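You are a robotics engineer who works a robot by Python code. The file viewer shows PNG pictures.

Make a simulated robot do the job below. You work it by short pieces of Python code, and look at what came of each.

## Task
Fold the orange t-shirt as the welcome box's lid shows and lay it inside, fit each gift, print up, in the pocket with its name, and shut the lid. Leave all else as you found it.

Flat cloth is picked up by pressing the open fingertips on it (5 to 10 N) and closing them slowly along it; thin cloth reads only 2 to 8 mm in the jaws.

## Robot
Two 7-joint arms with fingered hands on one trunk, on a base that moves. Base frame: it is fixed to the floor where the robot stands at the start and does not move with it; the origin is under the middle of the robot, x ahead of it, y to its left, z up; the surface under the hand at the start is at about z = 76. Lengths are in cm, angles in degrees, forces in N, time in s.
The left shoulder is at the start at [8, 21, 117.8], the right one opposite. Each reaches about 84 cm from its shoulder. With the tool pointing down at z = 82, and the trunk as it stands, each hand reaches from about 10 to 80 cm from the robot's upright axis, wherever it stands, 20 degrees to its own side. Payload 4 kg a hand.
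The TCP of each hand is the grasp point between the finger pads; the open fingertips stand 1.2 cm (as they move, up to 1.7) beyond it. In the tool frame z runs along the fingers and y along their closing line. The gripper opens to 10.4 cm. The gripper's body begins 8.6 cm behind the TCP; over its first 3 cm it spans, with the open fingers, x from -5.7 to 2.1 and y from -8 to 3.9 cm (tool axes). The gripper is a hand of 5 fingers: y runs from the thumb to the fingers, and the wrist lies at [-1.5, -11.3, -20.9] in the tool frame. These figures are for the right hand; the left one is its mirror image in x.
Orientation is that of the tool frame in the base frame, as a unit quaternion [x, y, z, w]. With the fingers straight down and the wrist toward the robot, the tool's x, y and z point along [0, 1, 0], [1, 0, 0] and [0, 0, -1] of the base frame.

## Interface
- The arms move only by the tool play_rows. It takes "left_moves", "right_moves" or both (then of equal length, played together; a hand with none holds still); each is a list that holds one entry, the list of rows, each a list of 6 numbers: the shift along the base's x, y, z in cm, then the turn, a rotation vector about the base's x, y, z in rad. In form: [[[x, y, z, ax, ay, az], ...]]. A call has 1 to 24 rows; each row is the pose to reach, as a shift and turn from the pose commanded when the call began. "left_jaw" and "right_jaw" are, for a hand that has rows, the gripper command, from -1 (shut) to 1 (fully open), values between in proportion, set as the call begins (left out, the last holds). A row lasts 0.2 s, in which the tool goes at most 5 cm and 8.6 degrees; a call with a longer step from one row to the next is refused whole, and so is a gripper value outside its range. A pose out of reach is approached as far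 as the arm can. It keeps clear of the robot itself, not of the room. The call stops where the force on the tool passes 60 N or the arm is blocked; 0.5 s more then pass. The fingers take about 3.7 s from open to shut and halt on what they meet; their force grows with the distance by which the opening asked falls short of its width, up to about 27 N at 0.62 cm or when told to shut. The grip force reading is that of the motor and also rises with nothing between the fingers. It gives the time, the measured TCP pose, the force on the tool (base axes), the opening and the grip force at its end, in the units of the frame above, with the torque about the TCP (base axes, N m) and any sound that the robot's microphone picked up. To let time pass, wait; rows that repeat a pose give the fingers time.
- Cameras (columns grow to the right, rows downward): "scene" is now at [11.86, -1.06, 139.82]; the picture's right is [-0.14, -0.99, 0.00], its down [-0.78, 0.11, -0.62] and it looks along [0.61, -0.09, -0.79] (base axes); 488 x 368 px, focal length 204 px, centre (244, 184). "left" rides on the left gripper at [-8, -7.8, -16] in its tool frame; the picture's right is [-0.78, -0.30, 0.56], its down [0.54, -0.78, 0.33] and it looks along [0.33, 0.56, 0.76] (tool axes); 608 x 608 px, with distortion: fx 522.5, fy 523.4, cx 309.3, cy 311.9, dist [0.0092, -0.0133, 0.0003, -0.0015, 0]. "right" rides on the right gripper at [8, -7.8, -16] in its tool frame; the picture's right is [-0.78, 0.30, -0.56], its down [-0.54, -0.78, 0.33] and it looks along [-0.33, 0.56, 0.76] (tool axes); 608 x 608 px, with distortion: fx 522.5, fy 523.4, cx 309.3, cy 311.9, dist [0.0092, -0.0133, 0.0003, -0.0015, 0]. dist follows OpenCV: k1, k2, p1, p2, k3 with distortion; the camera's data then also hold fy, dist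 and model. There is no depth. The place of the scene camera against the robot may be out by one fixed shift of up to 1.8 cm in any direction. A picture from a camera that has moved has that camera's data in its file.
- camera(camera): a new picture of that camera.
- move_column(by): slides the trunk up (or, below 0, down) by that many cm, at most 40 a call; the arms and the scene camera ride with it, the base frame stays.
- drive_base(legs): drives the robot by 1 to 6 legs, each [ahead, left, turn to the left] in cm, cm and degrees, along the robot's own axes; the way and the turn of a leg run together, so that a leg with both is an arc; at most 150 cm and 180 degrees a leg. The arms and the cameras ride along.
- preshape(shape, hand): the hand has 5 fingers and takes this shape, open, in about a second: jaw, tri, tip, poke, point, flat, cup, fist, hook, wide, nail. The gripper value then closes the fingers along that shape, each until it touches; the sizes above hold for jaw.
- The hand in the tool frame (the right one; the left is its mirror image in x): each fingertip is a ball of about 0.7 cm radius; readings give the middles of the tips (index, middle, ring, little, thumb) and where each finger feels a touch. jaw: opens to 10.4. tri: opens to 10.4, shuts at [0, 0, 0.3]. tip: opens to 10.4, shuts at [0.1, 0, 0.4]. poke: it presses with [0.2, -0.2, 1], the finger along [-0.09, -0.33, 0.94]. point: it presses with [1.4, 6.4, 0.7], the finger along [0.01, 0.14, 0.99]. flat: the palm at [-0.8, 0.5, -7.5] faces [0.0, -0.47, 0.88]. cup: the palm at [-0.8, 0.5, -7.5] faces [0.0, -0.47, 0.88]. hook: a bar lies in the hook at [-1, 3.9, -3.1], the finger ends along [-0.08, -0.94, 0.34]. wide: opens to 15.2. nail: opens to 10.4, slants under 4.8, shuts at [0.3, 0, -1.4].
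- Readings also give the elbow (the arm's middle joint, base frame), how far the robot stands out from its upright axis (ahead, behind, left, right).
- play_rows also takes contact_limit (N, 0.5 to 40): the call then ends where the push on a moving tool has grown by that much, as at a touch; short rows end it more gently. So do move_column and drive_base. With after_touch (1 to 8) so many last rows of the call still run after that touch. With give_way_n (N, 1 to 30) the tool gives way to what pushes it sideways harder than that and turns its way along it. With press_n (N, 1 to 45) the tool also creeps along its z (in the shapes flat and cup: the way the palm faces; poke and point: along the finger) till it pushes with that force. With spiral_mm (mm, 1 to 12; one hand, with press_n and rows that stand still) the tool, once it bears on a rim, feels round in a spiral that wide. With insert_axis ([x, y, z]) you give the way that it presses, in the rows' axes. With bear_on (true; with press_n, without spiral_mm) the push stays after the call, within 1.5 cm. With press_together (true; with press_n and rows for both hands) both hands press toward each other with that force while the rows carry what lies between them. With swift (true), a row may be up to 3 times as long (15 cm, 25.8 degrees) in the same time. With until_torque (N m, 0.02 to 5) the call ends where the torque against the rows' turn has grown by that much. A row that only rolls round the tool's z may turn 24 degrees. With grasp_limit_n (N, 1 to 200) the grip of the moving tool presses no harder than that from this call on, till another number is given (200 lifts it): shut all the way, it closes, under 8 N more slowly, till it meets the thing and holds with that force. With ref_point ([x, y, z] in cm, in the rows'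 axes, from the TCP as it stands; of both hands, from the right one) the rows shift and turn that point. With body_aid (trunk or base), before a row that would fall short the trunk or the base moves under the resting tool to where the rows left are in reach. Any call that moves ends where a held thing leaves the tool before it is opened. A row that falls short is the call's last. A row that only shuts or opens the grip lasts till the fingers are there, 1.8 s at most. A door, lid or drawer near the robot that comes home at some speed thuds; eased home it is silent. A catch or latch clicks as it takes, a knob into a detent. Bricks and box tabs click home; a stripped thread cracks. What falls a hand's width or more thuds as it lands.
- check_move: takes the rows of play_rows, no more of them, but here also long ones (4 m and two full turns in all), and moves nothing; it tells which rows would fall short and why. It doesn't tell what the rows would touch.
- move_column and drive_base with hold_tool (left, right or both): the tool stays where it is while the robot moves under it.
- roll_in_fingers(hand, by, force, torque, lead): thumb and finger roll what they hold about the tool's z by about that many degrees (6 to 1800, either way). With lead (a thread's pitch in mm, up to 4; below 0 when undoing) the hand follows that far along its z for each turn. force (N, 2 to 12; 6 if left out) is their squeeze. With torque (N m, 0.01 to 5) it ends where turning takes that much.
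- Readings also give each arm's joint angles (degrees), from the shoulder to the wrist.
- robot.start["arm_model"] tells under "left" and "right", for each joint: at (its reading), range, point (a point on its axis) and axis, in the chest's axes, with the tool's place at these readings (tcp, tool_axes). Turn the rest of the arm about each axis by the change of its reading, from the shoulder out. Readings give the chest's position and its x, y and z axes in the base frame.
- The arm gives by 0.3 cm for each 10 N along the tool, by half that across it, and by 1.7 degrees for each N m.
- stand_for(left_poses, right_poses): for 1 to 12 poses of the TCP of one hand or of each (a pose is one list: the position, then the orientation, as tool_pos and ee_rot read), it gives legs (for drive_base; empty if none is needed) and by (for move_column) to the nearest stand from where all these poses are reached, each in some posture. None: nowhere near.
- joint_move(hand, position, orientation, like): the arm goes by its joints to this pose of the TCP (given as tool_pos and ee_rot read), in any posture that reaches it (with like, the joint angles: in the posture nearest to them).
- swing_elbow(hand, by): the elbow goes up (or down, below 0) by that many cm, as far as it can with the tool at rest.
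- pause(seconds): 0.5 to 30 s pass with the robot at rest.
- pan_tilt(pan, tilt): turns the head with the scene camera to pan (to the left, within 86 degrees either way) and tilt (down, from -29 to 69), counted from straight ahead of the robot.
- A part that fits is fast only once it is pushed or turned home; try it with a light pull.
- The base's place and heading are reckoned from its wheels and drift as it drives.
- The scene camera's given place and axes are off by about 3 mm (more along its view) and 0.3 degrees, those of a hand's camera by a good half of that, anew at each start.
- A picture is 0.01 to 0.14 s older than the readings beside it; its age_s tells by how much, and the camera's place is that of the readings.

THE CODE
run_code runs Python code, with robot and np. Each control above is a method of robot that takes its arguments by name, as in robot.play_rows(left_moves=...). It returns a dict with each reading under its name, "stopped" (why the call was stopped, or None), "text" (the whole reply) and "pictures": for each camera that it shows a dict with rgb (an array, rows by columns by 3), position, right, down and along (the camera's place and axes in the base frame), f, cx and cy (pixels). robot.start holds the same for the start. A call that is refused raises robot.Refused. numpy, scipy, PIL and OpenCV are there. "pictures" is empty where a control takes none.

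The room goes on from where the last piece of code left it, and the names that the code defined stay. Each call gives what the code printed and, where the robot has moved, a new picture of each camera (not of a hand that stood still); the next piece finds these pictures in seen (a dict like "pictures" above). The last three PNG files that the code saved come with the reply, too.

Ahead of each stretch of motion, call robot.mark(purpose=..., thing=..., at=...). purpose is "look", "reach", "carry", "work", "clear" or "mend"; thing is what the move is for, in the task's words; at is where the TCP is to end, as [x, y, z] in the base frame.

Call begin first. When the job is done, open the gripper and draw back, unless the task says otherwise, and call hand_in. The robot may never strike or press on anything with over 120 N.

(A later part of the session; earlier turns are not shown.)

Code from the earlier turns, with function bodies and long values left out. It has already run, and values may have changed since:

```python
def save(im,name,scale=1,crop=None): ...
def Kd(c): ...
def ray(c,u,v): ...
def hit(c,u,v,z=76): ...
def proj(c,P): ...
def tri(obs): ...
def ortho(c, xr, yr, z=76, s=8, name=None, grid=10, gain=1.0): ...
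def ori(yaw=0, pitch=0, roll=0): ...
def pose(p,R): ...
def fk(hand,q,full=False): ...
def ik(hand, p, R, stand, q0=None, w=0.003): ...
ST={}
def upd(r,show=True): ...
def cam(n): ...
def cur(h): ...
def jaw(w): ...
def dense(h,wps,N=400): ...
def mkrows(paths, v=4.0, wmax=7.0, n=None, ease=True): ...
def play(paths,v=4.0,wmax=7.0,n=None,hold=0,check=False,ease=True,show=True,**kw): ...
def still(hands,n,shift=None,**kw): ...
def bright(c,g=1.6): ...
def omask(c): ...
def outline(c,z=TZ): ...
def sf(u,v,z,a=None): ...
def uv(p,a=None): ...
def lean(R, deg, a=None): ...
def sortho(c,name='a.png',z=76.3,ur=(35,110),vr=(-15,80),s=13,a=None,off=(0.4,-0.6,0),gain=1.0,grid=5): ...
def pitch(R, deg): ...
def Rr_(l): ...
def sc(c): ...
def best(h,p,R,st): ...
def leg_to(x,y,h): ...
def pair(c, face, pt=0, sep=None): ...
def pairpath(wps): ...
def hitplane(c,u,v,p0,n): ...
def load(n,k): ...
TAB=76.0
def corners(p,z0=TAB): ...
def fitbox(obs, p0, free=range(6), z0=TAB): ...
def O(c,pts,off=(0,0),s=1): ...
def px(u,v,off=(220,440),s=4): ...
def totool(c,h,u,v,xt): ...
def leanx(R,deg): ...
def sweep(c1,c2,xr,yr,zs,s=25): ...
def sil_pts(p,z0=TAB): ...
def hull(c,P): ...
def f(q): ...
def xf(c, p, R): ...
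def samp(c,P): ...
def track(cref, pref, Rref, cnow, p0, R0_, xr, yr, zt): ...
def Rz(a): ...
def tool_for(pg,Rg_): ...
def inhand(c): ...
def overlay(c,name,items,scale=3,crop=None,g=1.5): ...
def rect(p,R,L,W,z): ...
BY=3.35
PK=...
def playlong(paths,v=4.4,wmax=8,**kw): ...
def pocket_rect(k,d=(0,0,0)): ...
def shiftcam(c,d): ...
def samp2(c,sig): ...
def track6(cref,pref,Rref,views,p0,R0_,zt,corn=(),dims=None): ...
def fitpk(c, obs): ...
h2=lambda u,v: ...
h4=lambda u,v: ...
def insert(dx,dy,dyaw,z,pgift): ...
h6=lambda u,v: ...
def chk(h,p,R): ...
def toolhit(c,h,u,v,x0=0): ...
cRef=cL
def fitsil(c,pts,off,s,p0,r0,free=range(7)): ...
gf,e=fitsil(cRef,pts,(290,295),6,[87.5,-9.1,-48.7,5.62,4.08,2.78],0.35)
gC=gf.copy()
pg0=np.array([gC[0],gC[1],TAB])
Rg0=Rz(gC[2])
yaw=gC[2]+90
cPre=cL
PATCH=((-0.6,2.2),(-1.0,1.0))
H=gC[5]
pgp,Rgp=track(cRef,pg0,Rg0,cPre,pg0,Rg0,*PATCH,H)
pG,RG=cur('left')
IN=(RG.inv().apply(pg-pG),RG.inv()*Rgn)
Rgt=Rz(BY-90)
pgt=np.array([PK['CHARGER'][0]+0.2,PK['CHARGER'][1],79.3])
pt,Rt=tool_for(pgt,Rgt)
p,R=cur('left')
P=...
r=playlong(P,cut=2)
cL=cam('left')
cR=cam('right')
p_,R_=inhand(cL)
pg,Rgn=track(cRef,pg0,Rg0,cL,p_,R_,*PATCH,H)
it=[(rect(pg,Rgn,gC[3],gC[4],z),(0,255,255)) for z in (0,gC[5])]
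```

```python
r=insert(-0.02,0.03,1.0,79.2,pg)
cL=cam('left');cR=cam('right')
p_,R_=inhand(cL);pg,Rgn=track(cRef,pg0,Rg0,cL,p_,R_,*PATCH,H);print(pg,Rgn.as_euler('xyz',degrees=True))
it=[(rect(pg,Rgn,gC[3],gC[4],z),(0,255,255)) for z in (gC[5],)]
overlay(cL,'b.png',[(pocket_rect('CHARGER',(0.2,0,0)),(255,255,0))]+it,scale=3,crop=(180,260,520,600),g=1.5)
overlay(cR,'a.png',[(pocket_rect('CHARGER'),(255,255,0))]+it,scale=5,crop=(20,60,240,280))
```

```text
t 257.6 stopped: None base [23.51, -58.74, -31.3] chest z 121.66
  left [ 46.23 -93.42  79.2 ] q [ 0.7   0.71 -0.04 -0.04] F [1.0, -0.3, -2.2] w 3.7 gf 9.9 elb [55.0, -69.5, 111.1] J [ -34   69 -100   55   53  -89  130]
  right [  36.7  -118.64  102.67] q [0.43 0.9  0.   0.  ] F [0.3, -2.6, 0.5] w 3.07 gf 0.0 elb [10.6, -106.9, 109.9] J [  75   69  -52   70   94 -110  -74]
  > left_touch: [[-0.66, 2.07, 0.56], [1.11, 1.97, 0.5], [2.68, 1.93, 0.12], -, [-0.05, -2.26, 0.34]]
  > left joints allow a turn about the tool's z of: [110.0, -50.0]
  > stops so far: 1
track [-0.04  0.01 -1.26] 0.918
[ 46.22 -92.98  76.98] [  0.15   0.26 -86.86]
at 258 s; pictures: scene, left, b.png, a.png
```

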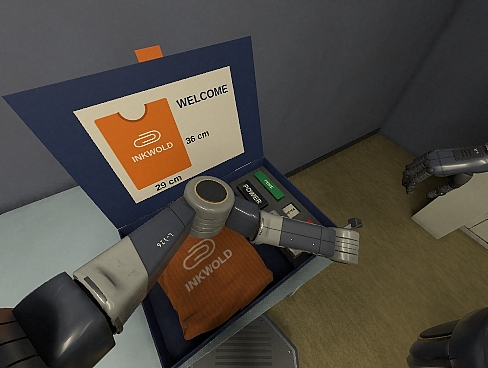

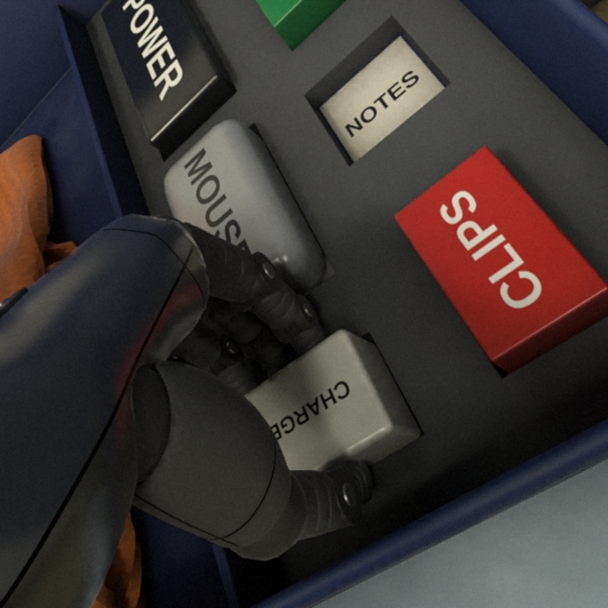

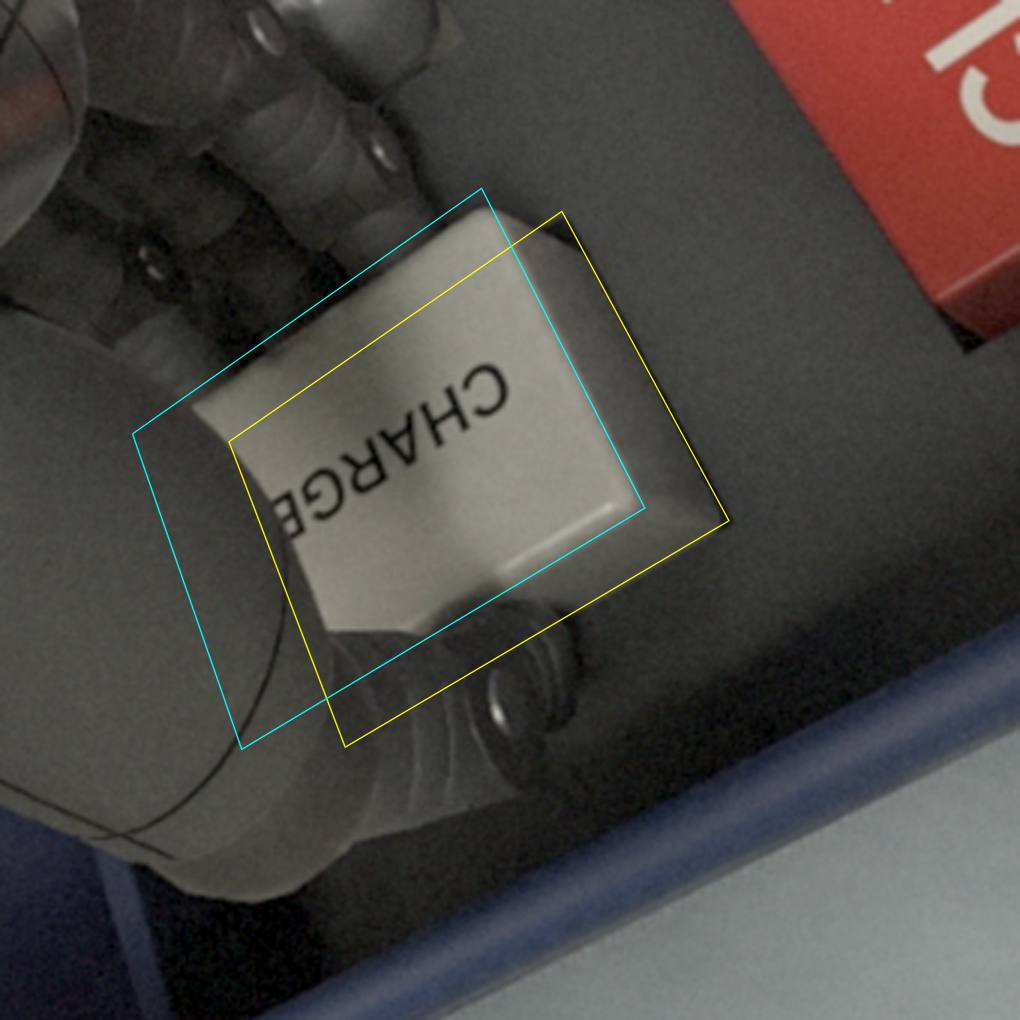

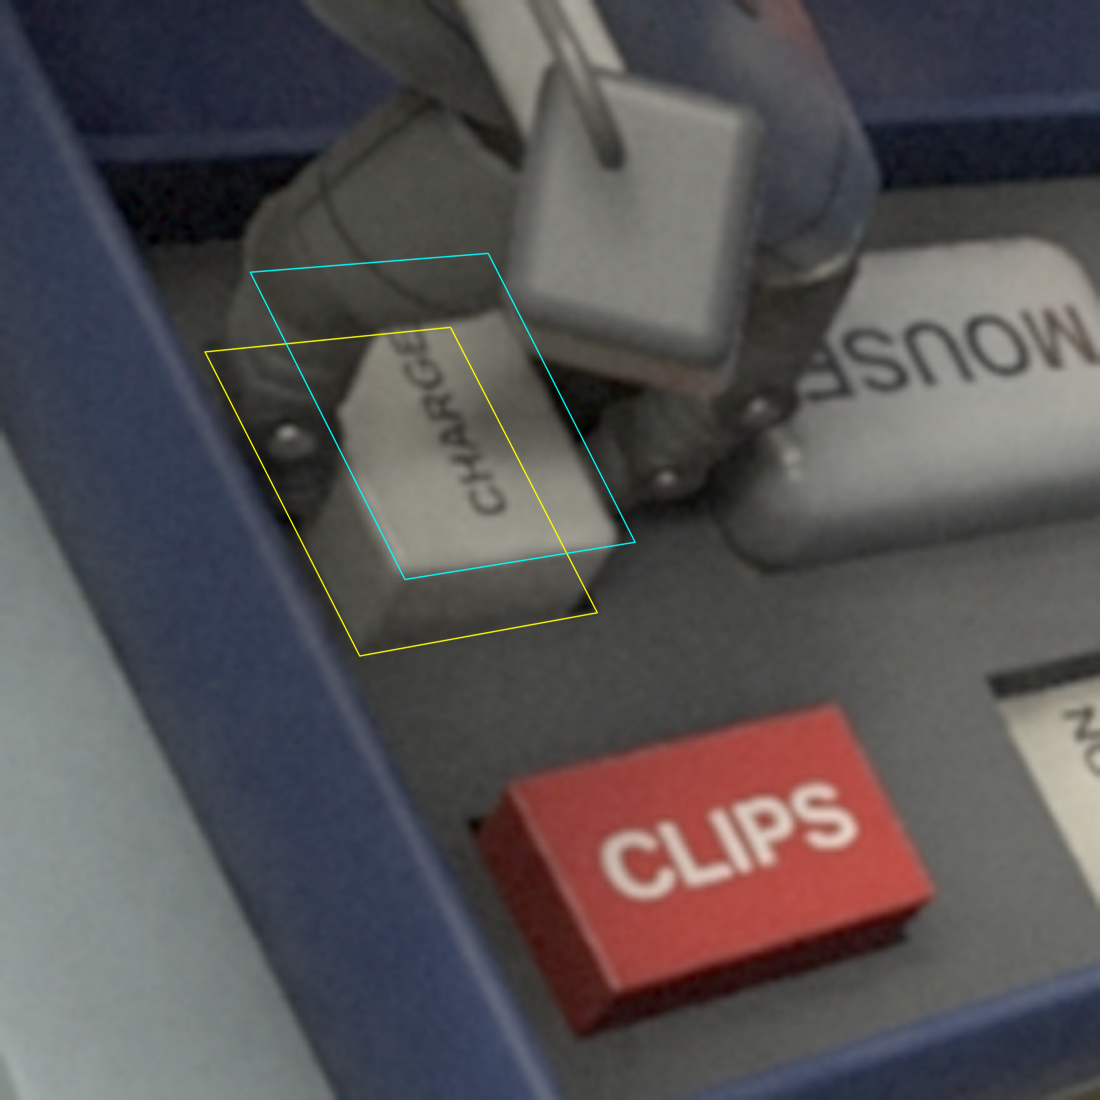

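```python
robot.mark(purpose='clear',thing='CHARGER gift',at=[46.4,-93.4,86])
r=still(['left'],2,shift={'left':[0.1,0,0.12]},left_jaw=jaw(4.8))
cL=cam('left');cR=cam('right')
pz=np.array([pg[0],pg[1],76.6]);pg2,R2=track(cRef,pg0,Rg0,cL,pz,Rz(BY-90),*PATCH,H);print(pg2)
it=[(rect(pg2,R2,gC[3],gC[4],gC[5]),(0,255,255))]
overlay(cL,'b.png',[(pocket_rect('CHARGER',(0.2,0,0)),(255,255,0))]+it,scale=3,crop=(180,260,520,600),g=1.5)
overlay(cL,'a.png',[(pocket_rect('NOTES',(0.2,0,0)),(255,255,0))],scale=5,crop=(290,0,470,180),g=1.5)
```

```text
t 259.1 stopped: None base [23.51, -58.74, -31.3] chest z 121.66
  left [ 46.26 -93.47  79.3 ] q [ 0.7   0.71 -0.04 -0.04] F [-0.3, 0.2, -2.2] w 4.85 gf 0.0 elb [55.0, -69.6, 111.2] J [ -34   69 -100   55   53  -89  130]
  right [  36.68 -118.62  102.68] q [0.43 0.9  0.   0.  ] F [0.4, -2.6, 0.5] w 3.07 gf 0.1 elb [10.6, -106.9, 109.9] J [  75   69  -52   70   94 -110  -74]
  > left_touch: [-, [1.04, 5.41, -1.19], -, -, -]
  > left joints allow a turn about the tool's z of: [110.0, -50.0]
  > stops so far: 1
track [ 0.11  0.02 -0.78] 0.938
[ 46.24 -93.08  76.6 ]
at 259 s; pictures: scene, left, b.png, a.png
```

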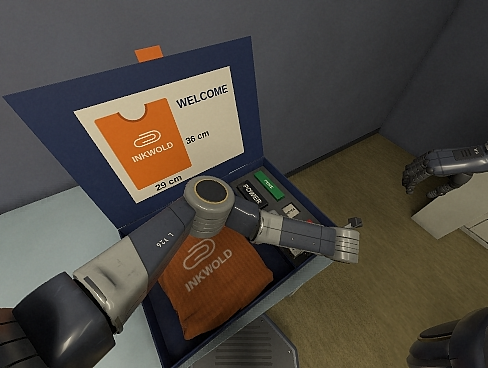

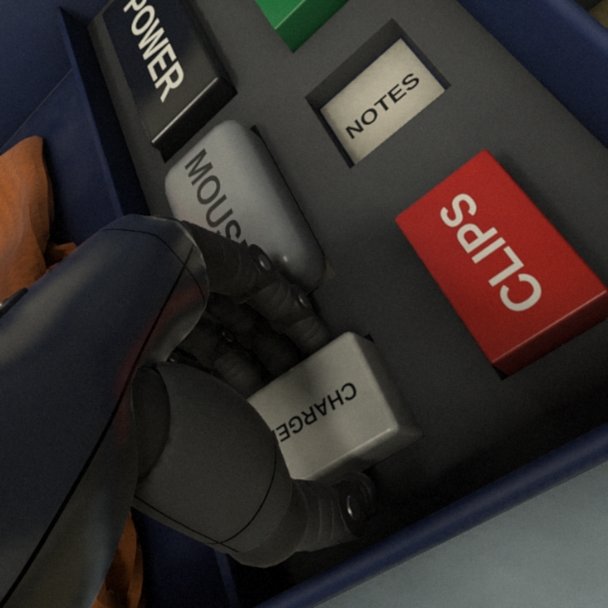

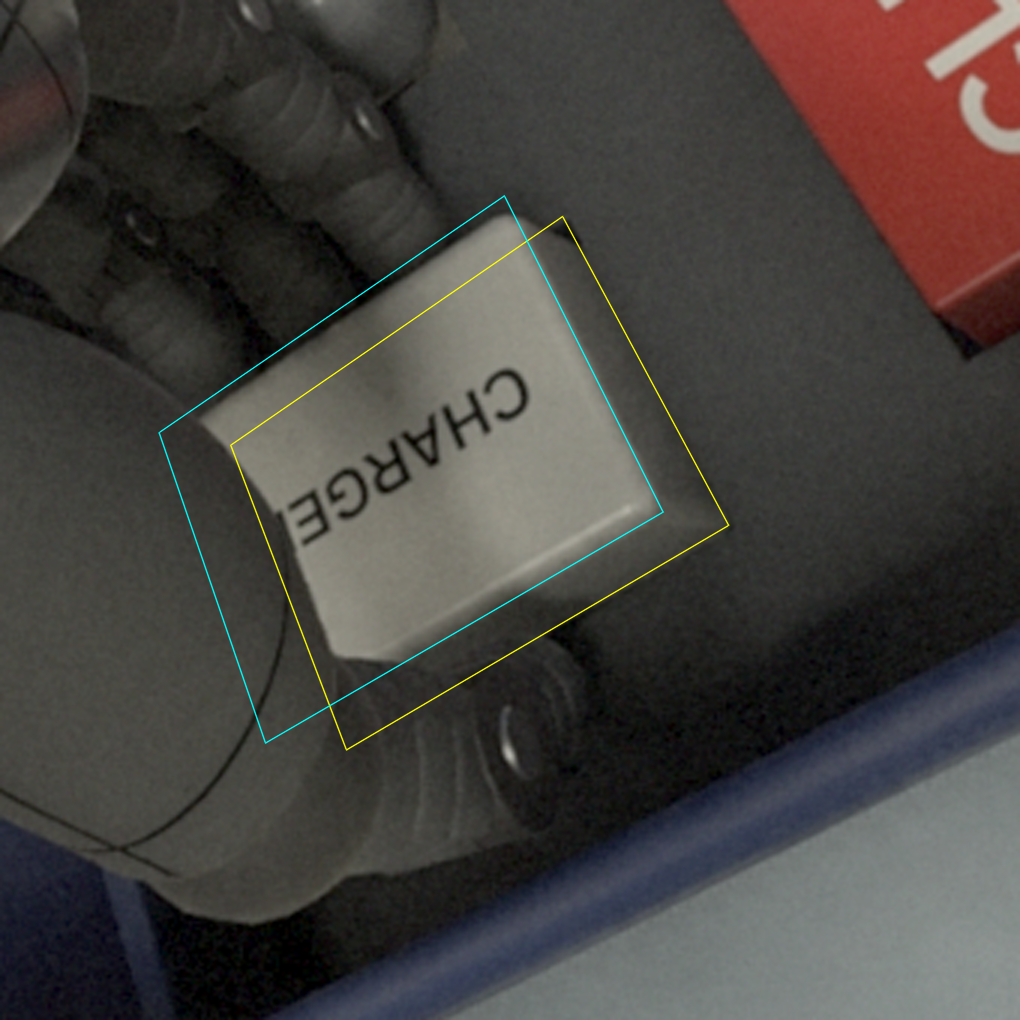

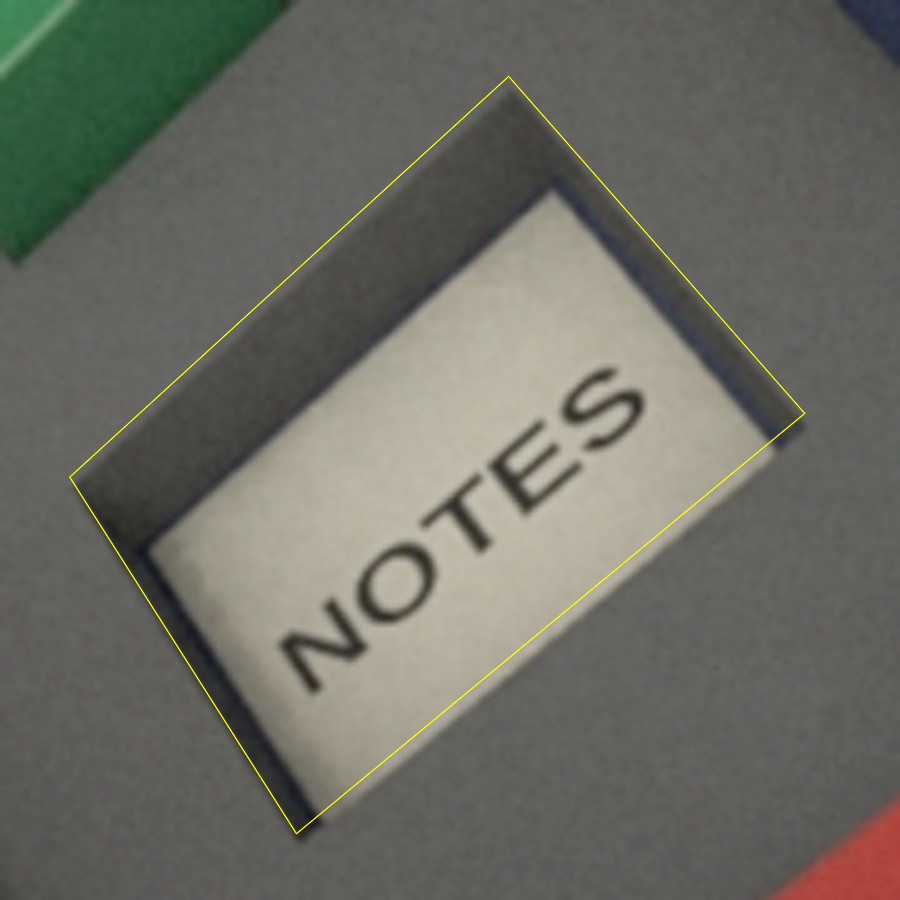

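```python
for pit,rol in [(0,0),(0,-3),(0,-5),(-3,-3),(3,-3)]:
    R=ori(BY,pit,rol);print(pit,rol,R.apply([1.5,-11.3,-20.9]).round(1));chk('left',[58.65,-100.83,79.5],R)
print(ST.keys())
```

```text
0 0 [-11.4   0.8  20.9]
every row is in reach
left fingertips at the last pose, as now bent (base frame): [[61.8, -101.2, 79.1], [61.7, -99.5, 79.1], [61.7, -97.8, 79.5], [62.0, -96.4, 80.7], [55.5, -101.0, 79.2]]
0 -3 [-11.4   1.9  20.8]
every row is in reach
left fingertips at the last pose, as now bent (base frame): [[61.8, -101.2, 79.1], [61.7, -99.5, 79.0], [61.7, -97.8, 79.3], [62.0, -96.3, 80.5], [55.5, -101.0, 79.2]]
0 -5 [-11.5   2.6  20.7]
every row is in reach
left fingertips at the last pose, as now bent (base frame): [[61.8, -101.2, 79.1], [61.7, -99.6, 79.0], [61.7, -97.8, 79.2], [62.0, -96.3, 80.3], [55.5, -101.0, 79.2]]
-3 -3 [-10.3   2.   21.4]
every row is in reach
left fingertips at the last pose, as now bent (base frame): [[61.8, -101.2, 79.0], [61.7, -99.5, 78.9], [61.7, -97.8, 79.2], [62.0, -96.3, 80.3], [55.5, -101.0, 79.4]]
3 -3 [-12.5   1.9  20.2]
every row is in reach
left fingertips at the last pose, as now bent (base frame): [[61.9, -101.2, 79.3], [61.8, -99.5, 79.2], [61.7, -97.8, 79.5], [61.9, -96.3, 80.6], [55.5, -101.0, 79.0]]
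dict_keys(['stopped', 't', 'left_tool_pos', 'left_ee_rot', 'left_ft_force', 'left_torque', 'left_gripper_width', 'left_finger_force', 'left_shape', 'left_fingertips', 'left_joint angles', 'left_elbow', 'right_tool_pos', 'right_ee_rot', 'right_ft_force', 'right_torque', 'right_gripper_width', 'right_finger_force', 'right_shape', 'right_fingertips', 'right_joint angles', 'right_elbow', 'trunk travel left (down, up)', 'robot x, y, heading', 'stands out', 'chest position', 'chest axes', 'head pan, tilt', 'left_mean force', 'right_mean force', "left joints allow a turn about the tool's z of", "right joints allow a turn about the tool's z of", 'left_touch', 'cut short', 'the left forearm leant on something, up to 28 N', 'stops so far', 'stopped in row 13 (left hand)', 'stopped in row 5 (left hand)'])
at 259 s; pictures: scene
```

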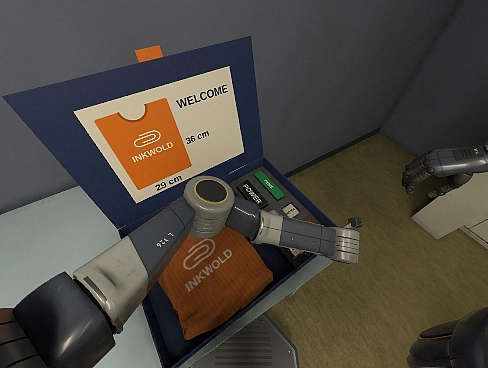

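```python
p,R=cur('left')
r=play({'left':[(p+[0.0,0,2.5],R),(p+[0.5,0.3,5],R),(p+[2,2.5,8],R)]},v=3.0,show=False)
print(r['stopped'],cur('left')[0])
Rh=ori(18.9,0,-3)
ph=np.array([63.4,-8.9,86.3])+Rz(18.9).apply([-2,-1.5,0])
robot.mark(purpose='reach',thing='NOTES gift',at=[63.5,-8.8,79])
P={'left':[([59,-74,90],ori(6,-4)),([68,-53,90],ori(12,-2,-1)),([69,-36,90],ori(17,-1,-2)),([65,-19,88.5],Rh),(ph,Rh)]}
print(len(mkrows(P,4.6,8)['left']))
r=playlong(P,v=4.6,left_jaw=jaw(6.6))
cL=cam('left');cR=cam('right');print(r['stopped'])
overlay(cR,'a.png',[(pocket_rect(k),(255,255,0)) for k in ('CHARGER','NOTES')],scale=3,crop=(30,60,430,330))
overlay(cL,'b.png',[],scale=5,crop=(280,280,500,500),g=1.2);cRef=cL
```

```text
None [ 48.37 -90.93  87.34]
20
t 268.5 stopped: None base [23.51, -58.74, -31.3] chest z 121.58
  left [ 61.9  -11.02  86.23] q [ 0.58  0.81 -0.02  0.02] F [0.2, -1.5, -3.8] w 6.51 gf 0.0 elb [29.1, -31.2, 97.8] J [-22 -39 106  97  56 -73 -25]
  right [  36.72 -118.55  102.71] q [0.43 0.9  0.   0.  ] F [0.0, -3.3, 2.4] w 3.07 gf 0.0 elb [10.7, -106.9, 109.9] J [  74   70  -52   70   94 -110  -74]
  > left joints allow a turn about the tool's z of: [120.0, -110.0]
  > stops so far: 1
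None
at 268 s; pictures: scene, left, a.png, b.png
```

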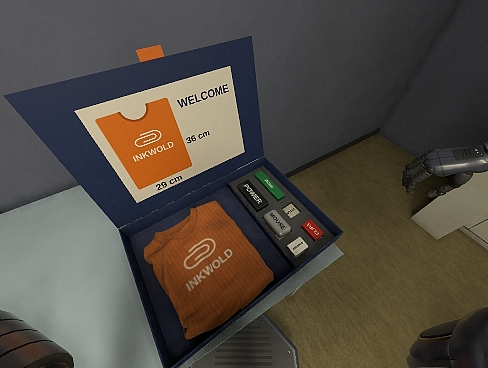

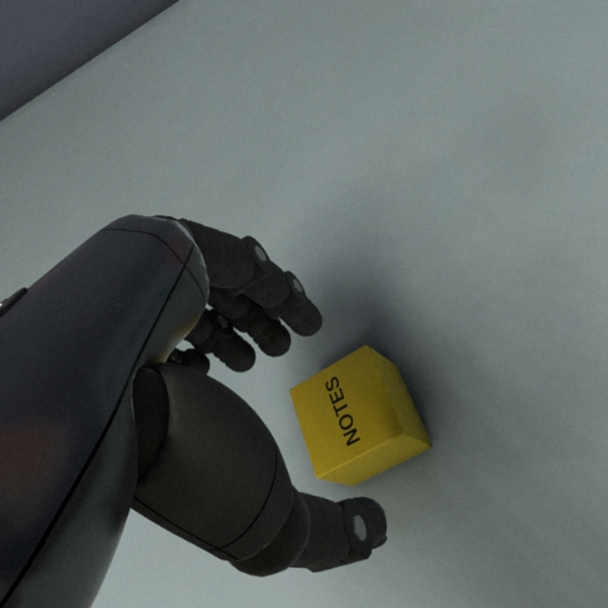

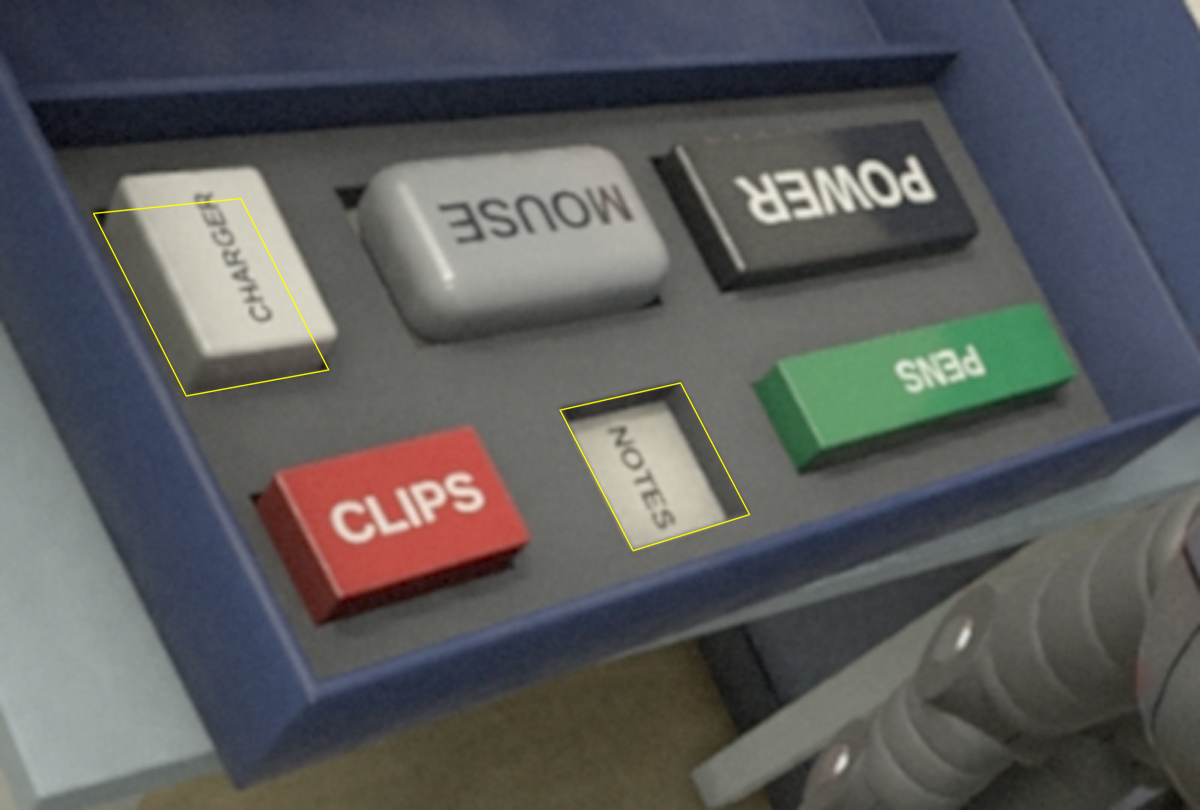

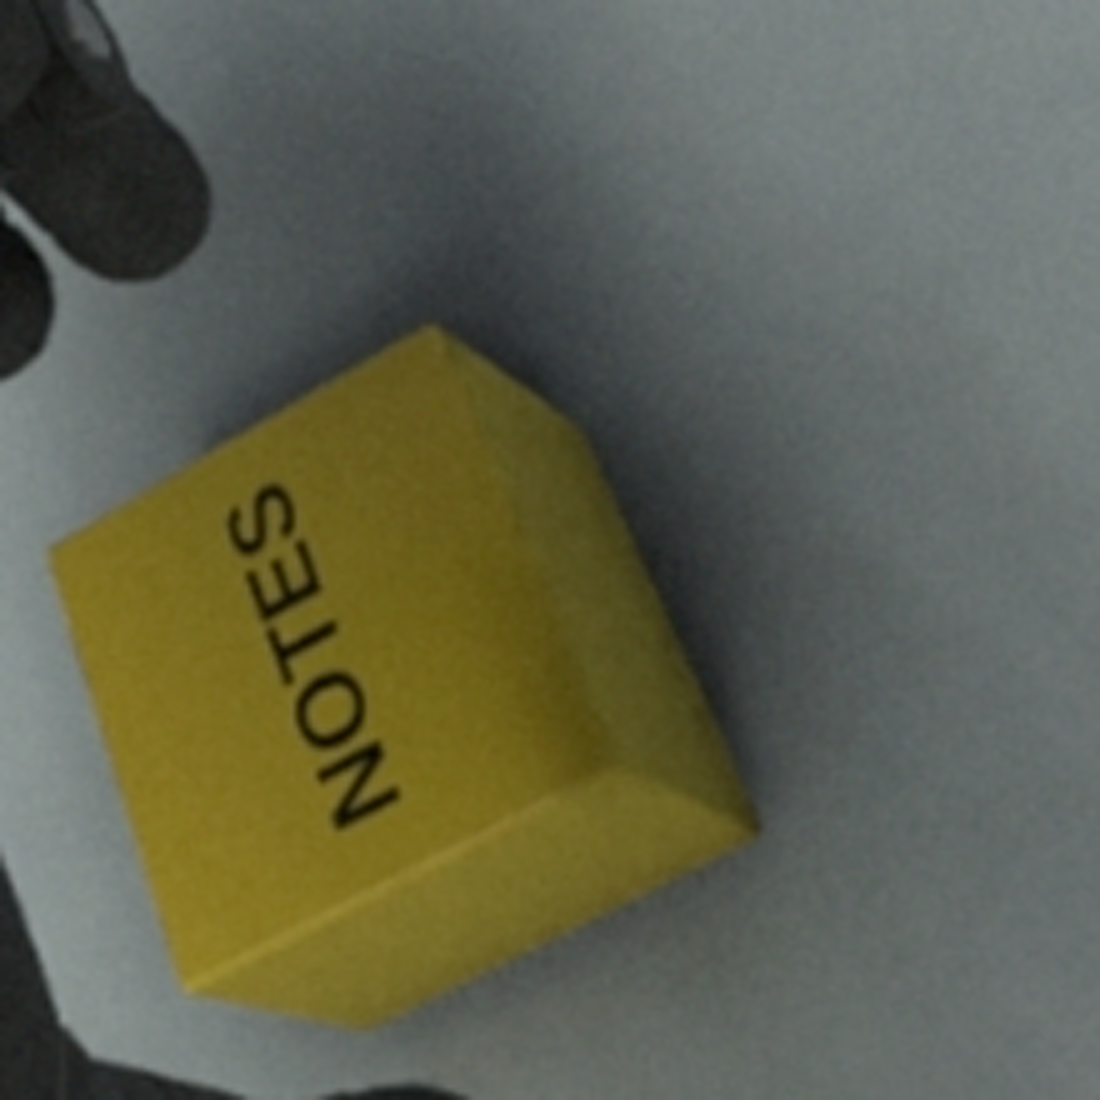

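```python
obs=O(cRef,[(432,323,1),(48,550,1),(186,994,1),(625,765,1),(585,435,0),(762,830,0),(368,1031,0)],(280,280),5)
gN,e=fitbox(obs,[63.4,-8.9,18.9,4.95,4.95,3.8]);print(gN,e)
pg0=np.array([gN[0],gN[1],TAB]);Rg0=Rz(gN[2]);H=gN[5]
RG=ori(gN[2],0,-3);pG=np.array([gN[0],gN[1],78.8])+Rg0.apply([0,-0.35,0])
robot.mark(purpose='reach',thing='NOTES gift',at=pG.round(1).tolist())
assert e<1.2
r=play({'left':[(pG+[-0.2,-0.25,4.2],RG),(pG+[0,0,2.6],RG),(pG,RG)]},v=1.8)
cL=cam('left');cPre=cL
overlay(cL,'b.png',[(rect(pg0,Rg0,gN[3],gN[4],z),(0,255,255)) for z in (0,gN[5])],scale=3,crop=(180,280,480,580),g=1.3)
```

```text
[63.63 -8.72 18.72  4.9   4.92  3.94] 0.4012317904478147
t 270.0 stopped: None base [23.51, -58.74, -31.3] chest z 121.55
  left [63.83 -9.07 78.8 ] q [ 0.58  0.81 -0.01  0.02] F [1.1, -0.5, -1.0] w 6.51 gf 0.0 elb [31.1, -31.5, 96.7] J [-28 -35 105  83  56 -62 -33]
  right [  36.73 -118.55  102.72] q [0.43 0.9  0.   0.  ] F [0.0, -3.2, 2.4] w 3.07 gf 0.0 elb [10.7, -107.0, 109.9] J [  74   70  -52   70   94 -110  -74]
  > left joints allow a turn about the tool's z of: [140.0, -140.0]
  > stops so far: 1
at 270 s; pictures: scene, left, b.png
```

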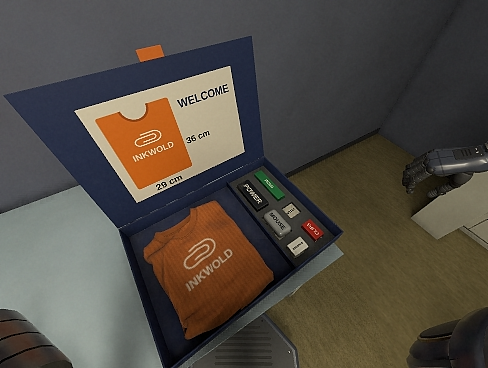

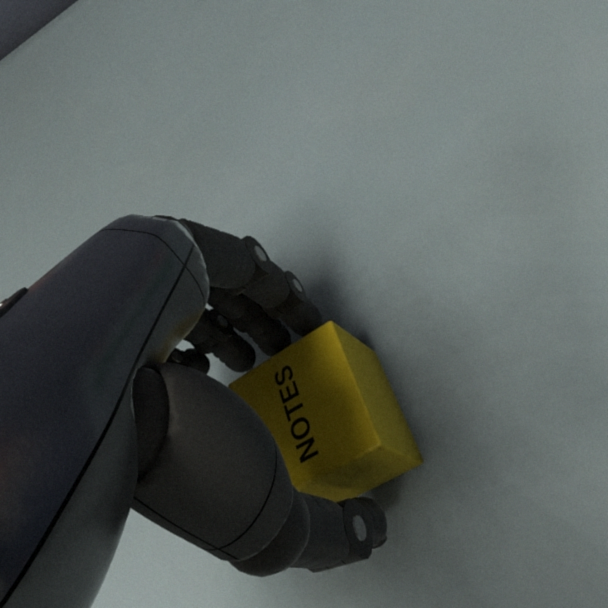

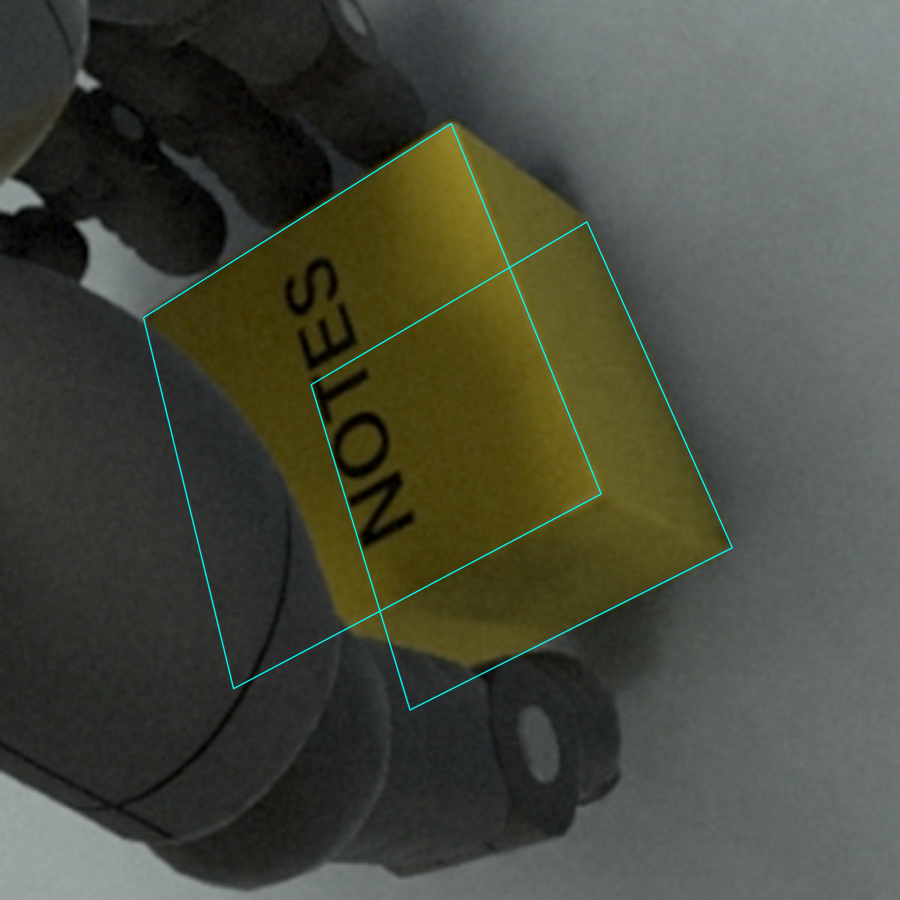

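```python
PATCH=((-1.9,1.9),(-0.9,0.6))
r=still(['left'],3,left_jaw=-1,grasp_limit_n=10)
print([l for l in r['text'].split('\n') if 'tips' in l and 'left' in l])
cL=cam('left')
pg,Rgn=track(cPre,pg0,Rg0,cL,pg0,Rg0,*PATCH,H)
pG,RG=cur('left');IN=(RG.inv().apply(pg-pG),RG.inv()*Rgn);print(pg,Rgn.as_euler('xyz',degrees=True),IN[0])
overlay(cL,'b.png',[(rect(pg,Rgn,gN[3],gN[4],z),(0,255,255)) for z in (0,gN[5])],scale=3,crop=(180,280,480,580),g=1.3)
Rgt=Rz(BY);pgt=np.array([PK['NOTES'][0]+0.15,PK['NOTES'][1],79.3])
pt,Rt=tool_for(pgt,Rgt);print(pt)
p,R=cur('left')
P={'left':[(p+[0,0,3],R),(p+[2,-5,9],R),([71,-34,90],ori(15,0,-3)),([71,-54,90],ori(11,0,-3)),([66,-76,90],ori(6,0,-3)),(pt+[1,4,7],Rt),(pt+[0,0,3.3],Rt),(pt,Rt)]}
play(P,v=4.4,check=True);
P2={'left':P['left']+[(pt-[0,0,2.7],Rt)]};play(P2,v=4.4,check=True);
```

```text
t 271.7 stopped: None base [23.51, -58.74, -31.3] chest z 121.55
  left [63.81 -9.07 78.8 ] q [ 0.58  0.81 -0.01  0.02] F [0.9, -0.7, -1.2] w 4.44 gf 10.3 elb [31.1, -31.5, 96.7] J [-28 -35 105  83  56 -62 -33]
  right [  36.73 -118.54  102.72] q [0.43 0.9  0.   0.  ] F [0.0, -3.3, 2.3] w 3.07 gf 0.1 elb [10.7, -107.0, 109.9] J [  74   70  -52   70   94 -110  -74]
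  > left_mean force: [0.81, -0.86, -1.13]
  > left_touch: [[-0.56, 2.28, 0.32], [1.08, 2.33, 0.43], [2.86, 2.22, -0.07], -, [-0.1, -2.63, 0.31]]
  > right_mean force: [0.0, -3.31, 2.41]
  > left joints allow a turn about the tool's z of: [140.0, -140.0]
  > stops so far: 1
['left_fingertips: [[-0.57, 2.87, 0.44], [1.08, 2.77, 0.38], [2.77, 2.67, 0.02], [4.28, 4.24, -1.26], [-0.07, -3.14, 0.3]]']
track [-0.08 -0.01  2.09] 0.993
[63.56 -8.75 76.  ] [ 0.    0.   20.81] [ 0.53 -0.15  2.77]
[  58.8  -101.21   82.1 ]
check 25 every row is in reach
left fingertips at the last pose, as now bent (base frame): [[61.6, -101.7, 81.8], [61.6, -100.0, 81.7], [61.4, -98.3, 82.0], [63.0, -96.7, 83.2], [55.6, -101.3, 81.8]]
check 26 every row is in reach
left fingertips at the last pose, as now bent (base frame): [[61.6, -101.7, 79.1], [61.6, -100.0, 79.0], [61.4, -98.3, 79.3], [63.0, -96.7, 80.5], [55.6, -101.3, 79.1]]
at 272 s; pictures: scene, left, b.png
```

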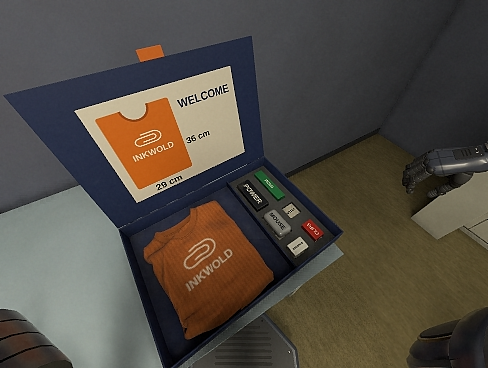

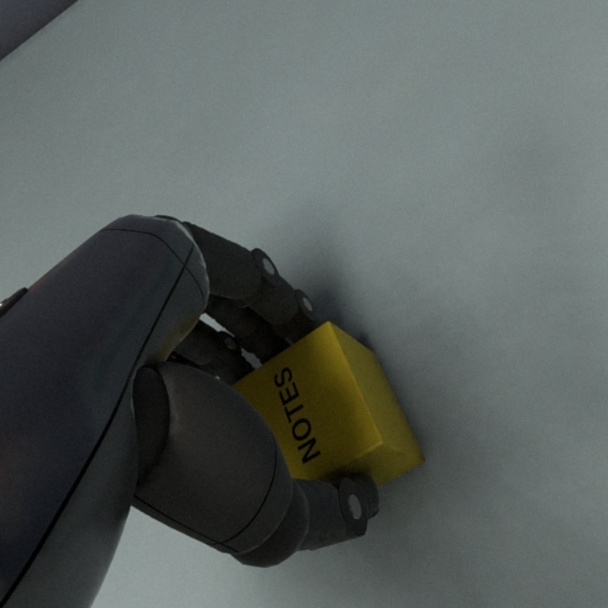

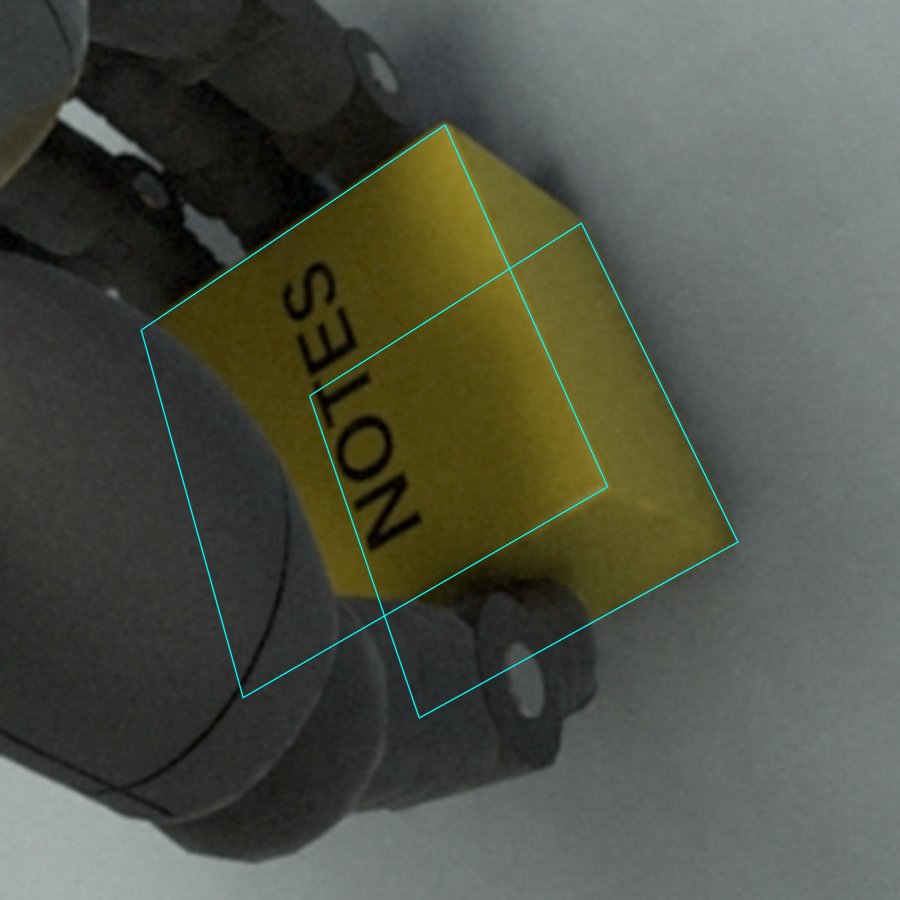

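```python
robot.mark(purpose='carry',thing='NOTES gift',at=(pt-[0,0,2.6]).round(1).tolist())
r=playlong(P,cut=2)
cL=cam('left');cR=cam('right');print(r['stopped'])
p_,R_=inhand(cL);pg,Rgn=track(cPre,pg0,Rg0,cL,p_,R_,*PATCH,H);print(pg,Rgn.as_euler('xyz',degrees=True))
it=[(rect(pg,Rgn,gN[3],gN[4],z),(0,255,255)) for z in (0,gN[5])]
overlay(cL,'b.png',[(pocket_rect('NOTES',(0.15,0,0)),(255,255,0))]+it,scale=3,crop=(180,260,520,600),g=1.5)
overlay(cR,'a.png',[(pocket_rect('NOTES'),(255,255,0))]+it,scale=5,crop=(140,90,360,310))
```

```text
t 278.2 stopped: None base [23.51, -58.74, -31.3] chest z 121.67
  left [  58.75 -101.14   82.1 ] q [ 0.7   0.71 -0.02  0.02] F [1.6, 0.1, -1.3] w 4.37 gf 10.3 elb [40.7, -69.1, 104.0] J [-59  57  23  29 -56 -77  87]
  right [  36.71 -118.63  102.68] q [0.43 0.9  0.   0.  ] F [-1.4, -2.1, 1.1] w 3.07 gf 0.0 elb [10.6, -106.9, 109.9] J [  75   69  -52   71   94 -110  -74]
  > left_touch: [[-0.65, 2.36, 0.39], [1.24, 2.32, 0.42], [2.66, 2.19, 0.06], -, [-0.12, -2.65, 0.31]]
  > left joints allow a turn about the tool's z of: [140.0, -10.0]
  > stops so far: 1
None
track [ 0.03  0.03 -0.28] 0.978
[  58.61 -100.73   79.3 ] [0.01 0.28 3.41]
at 278 s; pictures: scene, left, b.png, a.png
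```

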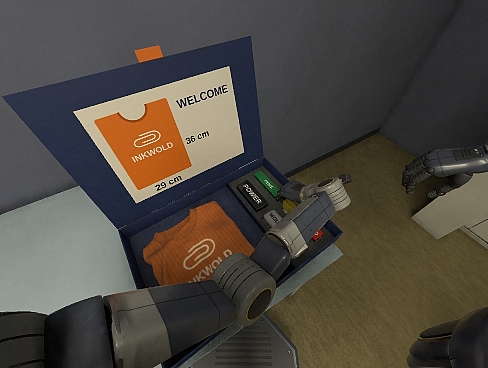

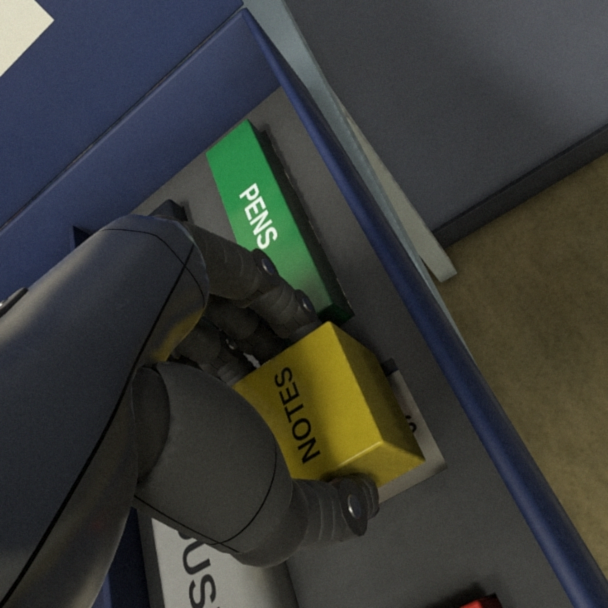

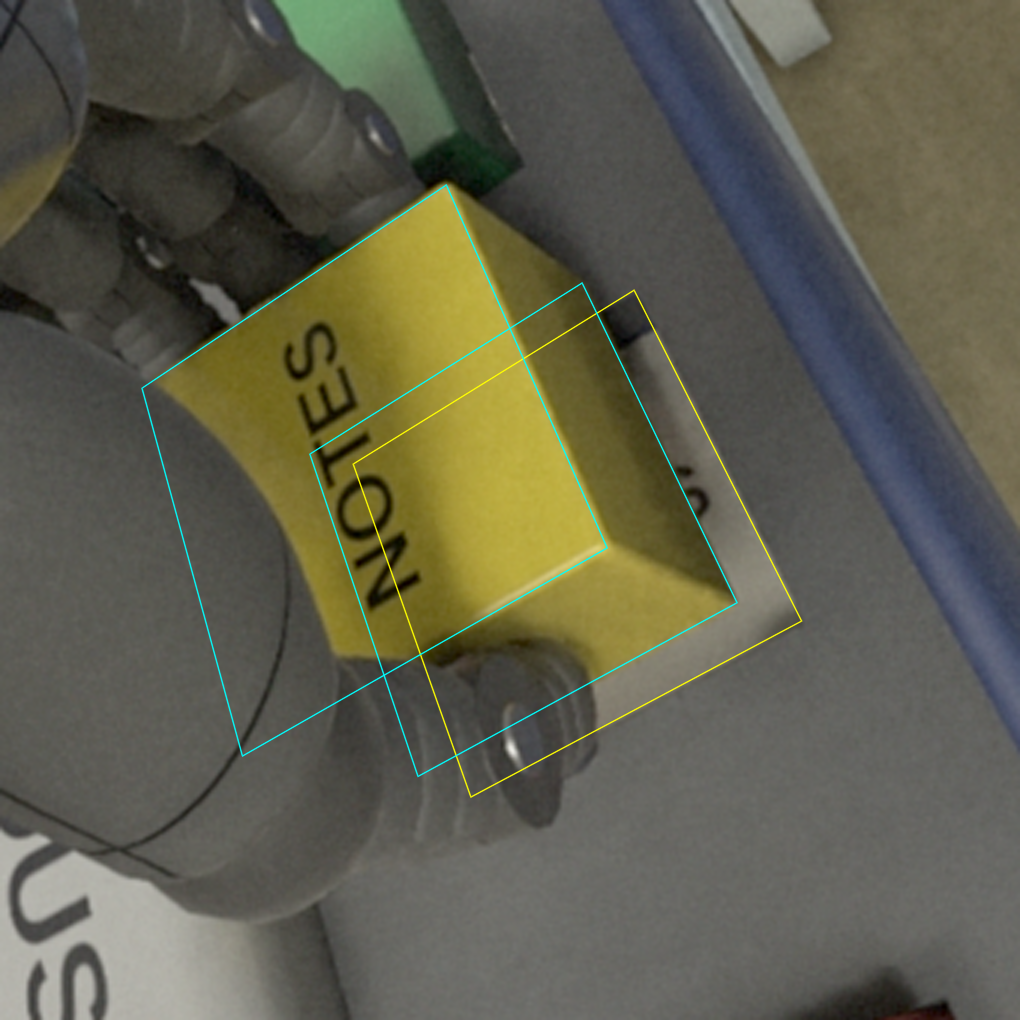

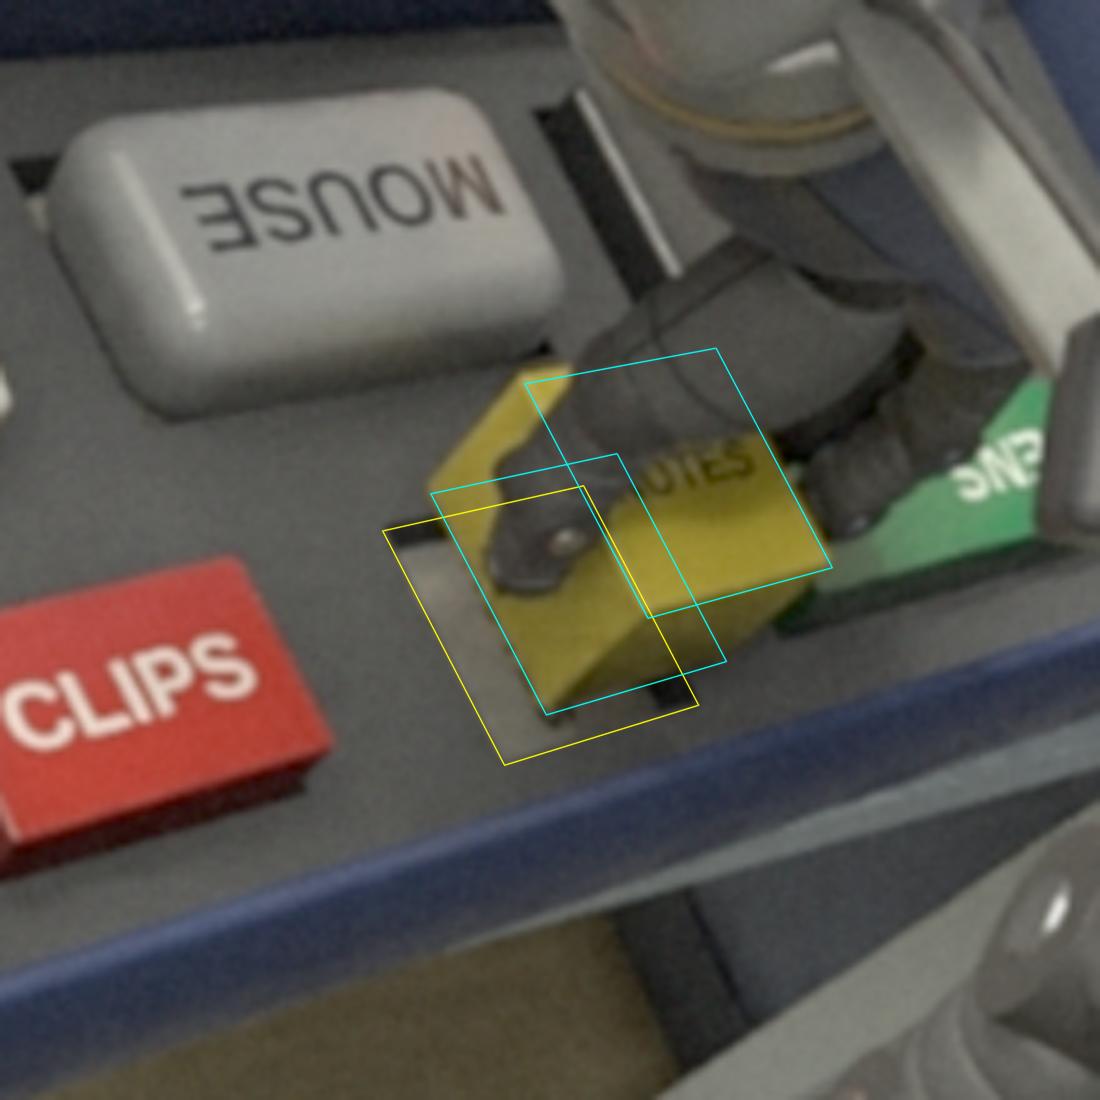

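```python
r=insert(0.02,-0.04,0,79.45,pg)
cL=cam('left');cR=cam('right')
p_,R_=inhand(cL);pg,Rgn=track(cPre,pg0,Rg0,cL,p_,R_,*PATCH,H);print(pg,Rgn.as_euler('xyz',degrees=True))
it=[(rect(pg,Rgn,gN[3],gN[4],z),(0,255,255)) for z in (gN[5],)]
overlay(cL,'b.png',[(pocket_rect('NOTES',(0.15,0,0)),(255,255,0))]+it,scale=3,crop=(180,260,520,600),g=1.5)
overlay(cR,'a.png',[(pocket_rect('NOTES'),(255,255,0))]+it,scale=5,crop=(140,90,360,310))
```

```text
t 279.9 stopped: None base [23.51, -58.74, -31.3] chest z 121.67
  left [  58.83 -101.2    79.4 ] q [ 0.7   0.71 -0.02  0.02] F [0.8, 0.0, -1.1] w 4.37 gf 9.9 elb [41.4, -69.3, 104.2] J [-57  58  22  23 -57 -73  92]
  right [  36.71 -118.63  102.67] q [0.43 0.9  0.   0.  ] F [-1.4, -2.0, 1.1] w 3.07 gf 0.1 elb [10.6, -106.9, 109.9] J [  75   69  -52   71   94 -110  -74]
  > left_touch: [[-0.57, 2.34, 0.32], [1.16, 2.24, 0.36], [2.74, 2.2, 0.03], -, [0.02, -2.68, 0.29]]
  > left joints allow a turn about the tool's z of: [140.0, -10.0]
  > stops so far: 1
track [ 0.    0.02 -0.3 ] 0.978
[  58.67 -100.8    76.6 ] [0.01 0.28 3.39]
at 280 s; pictures: scene, left, b.png, a.png
```

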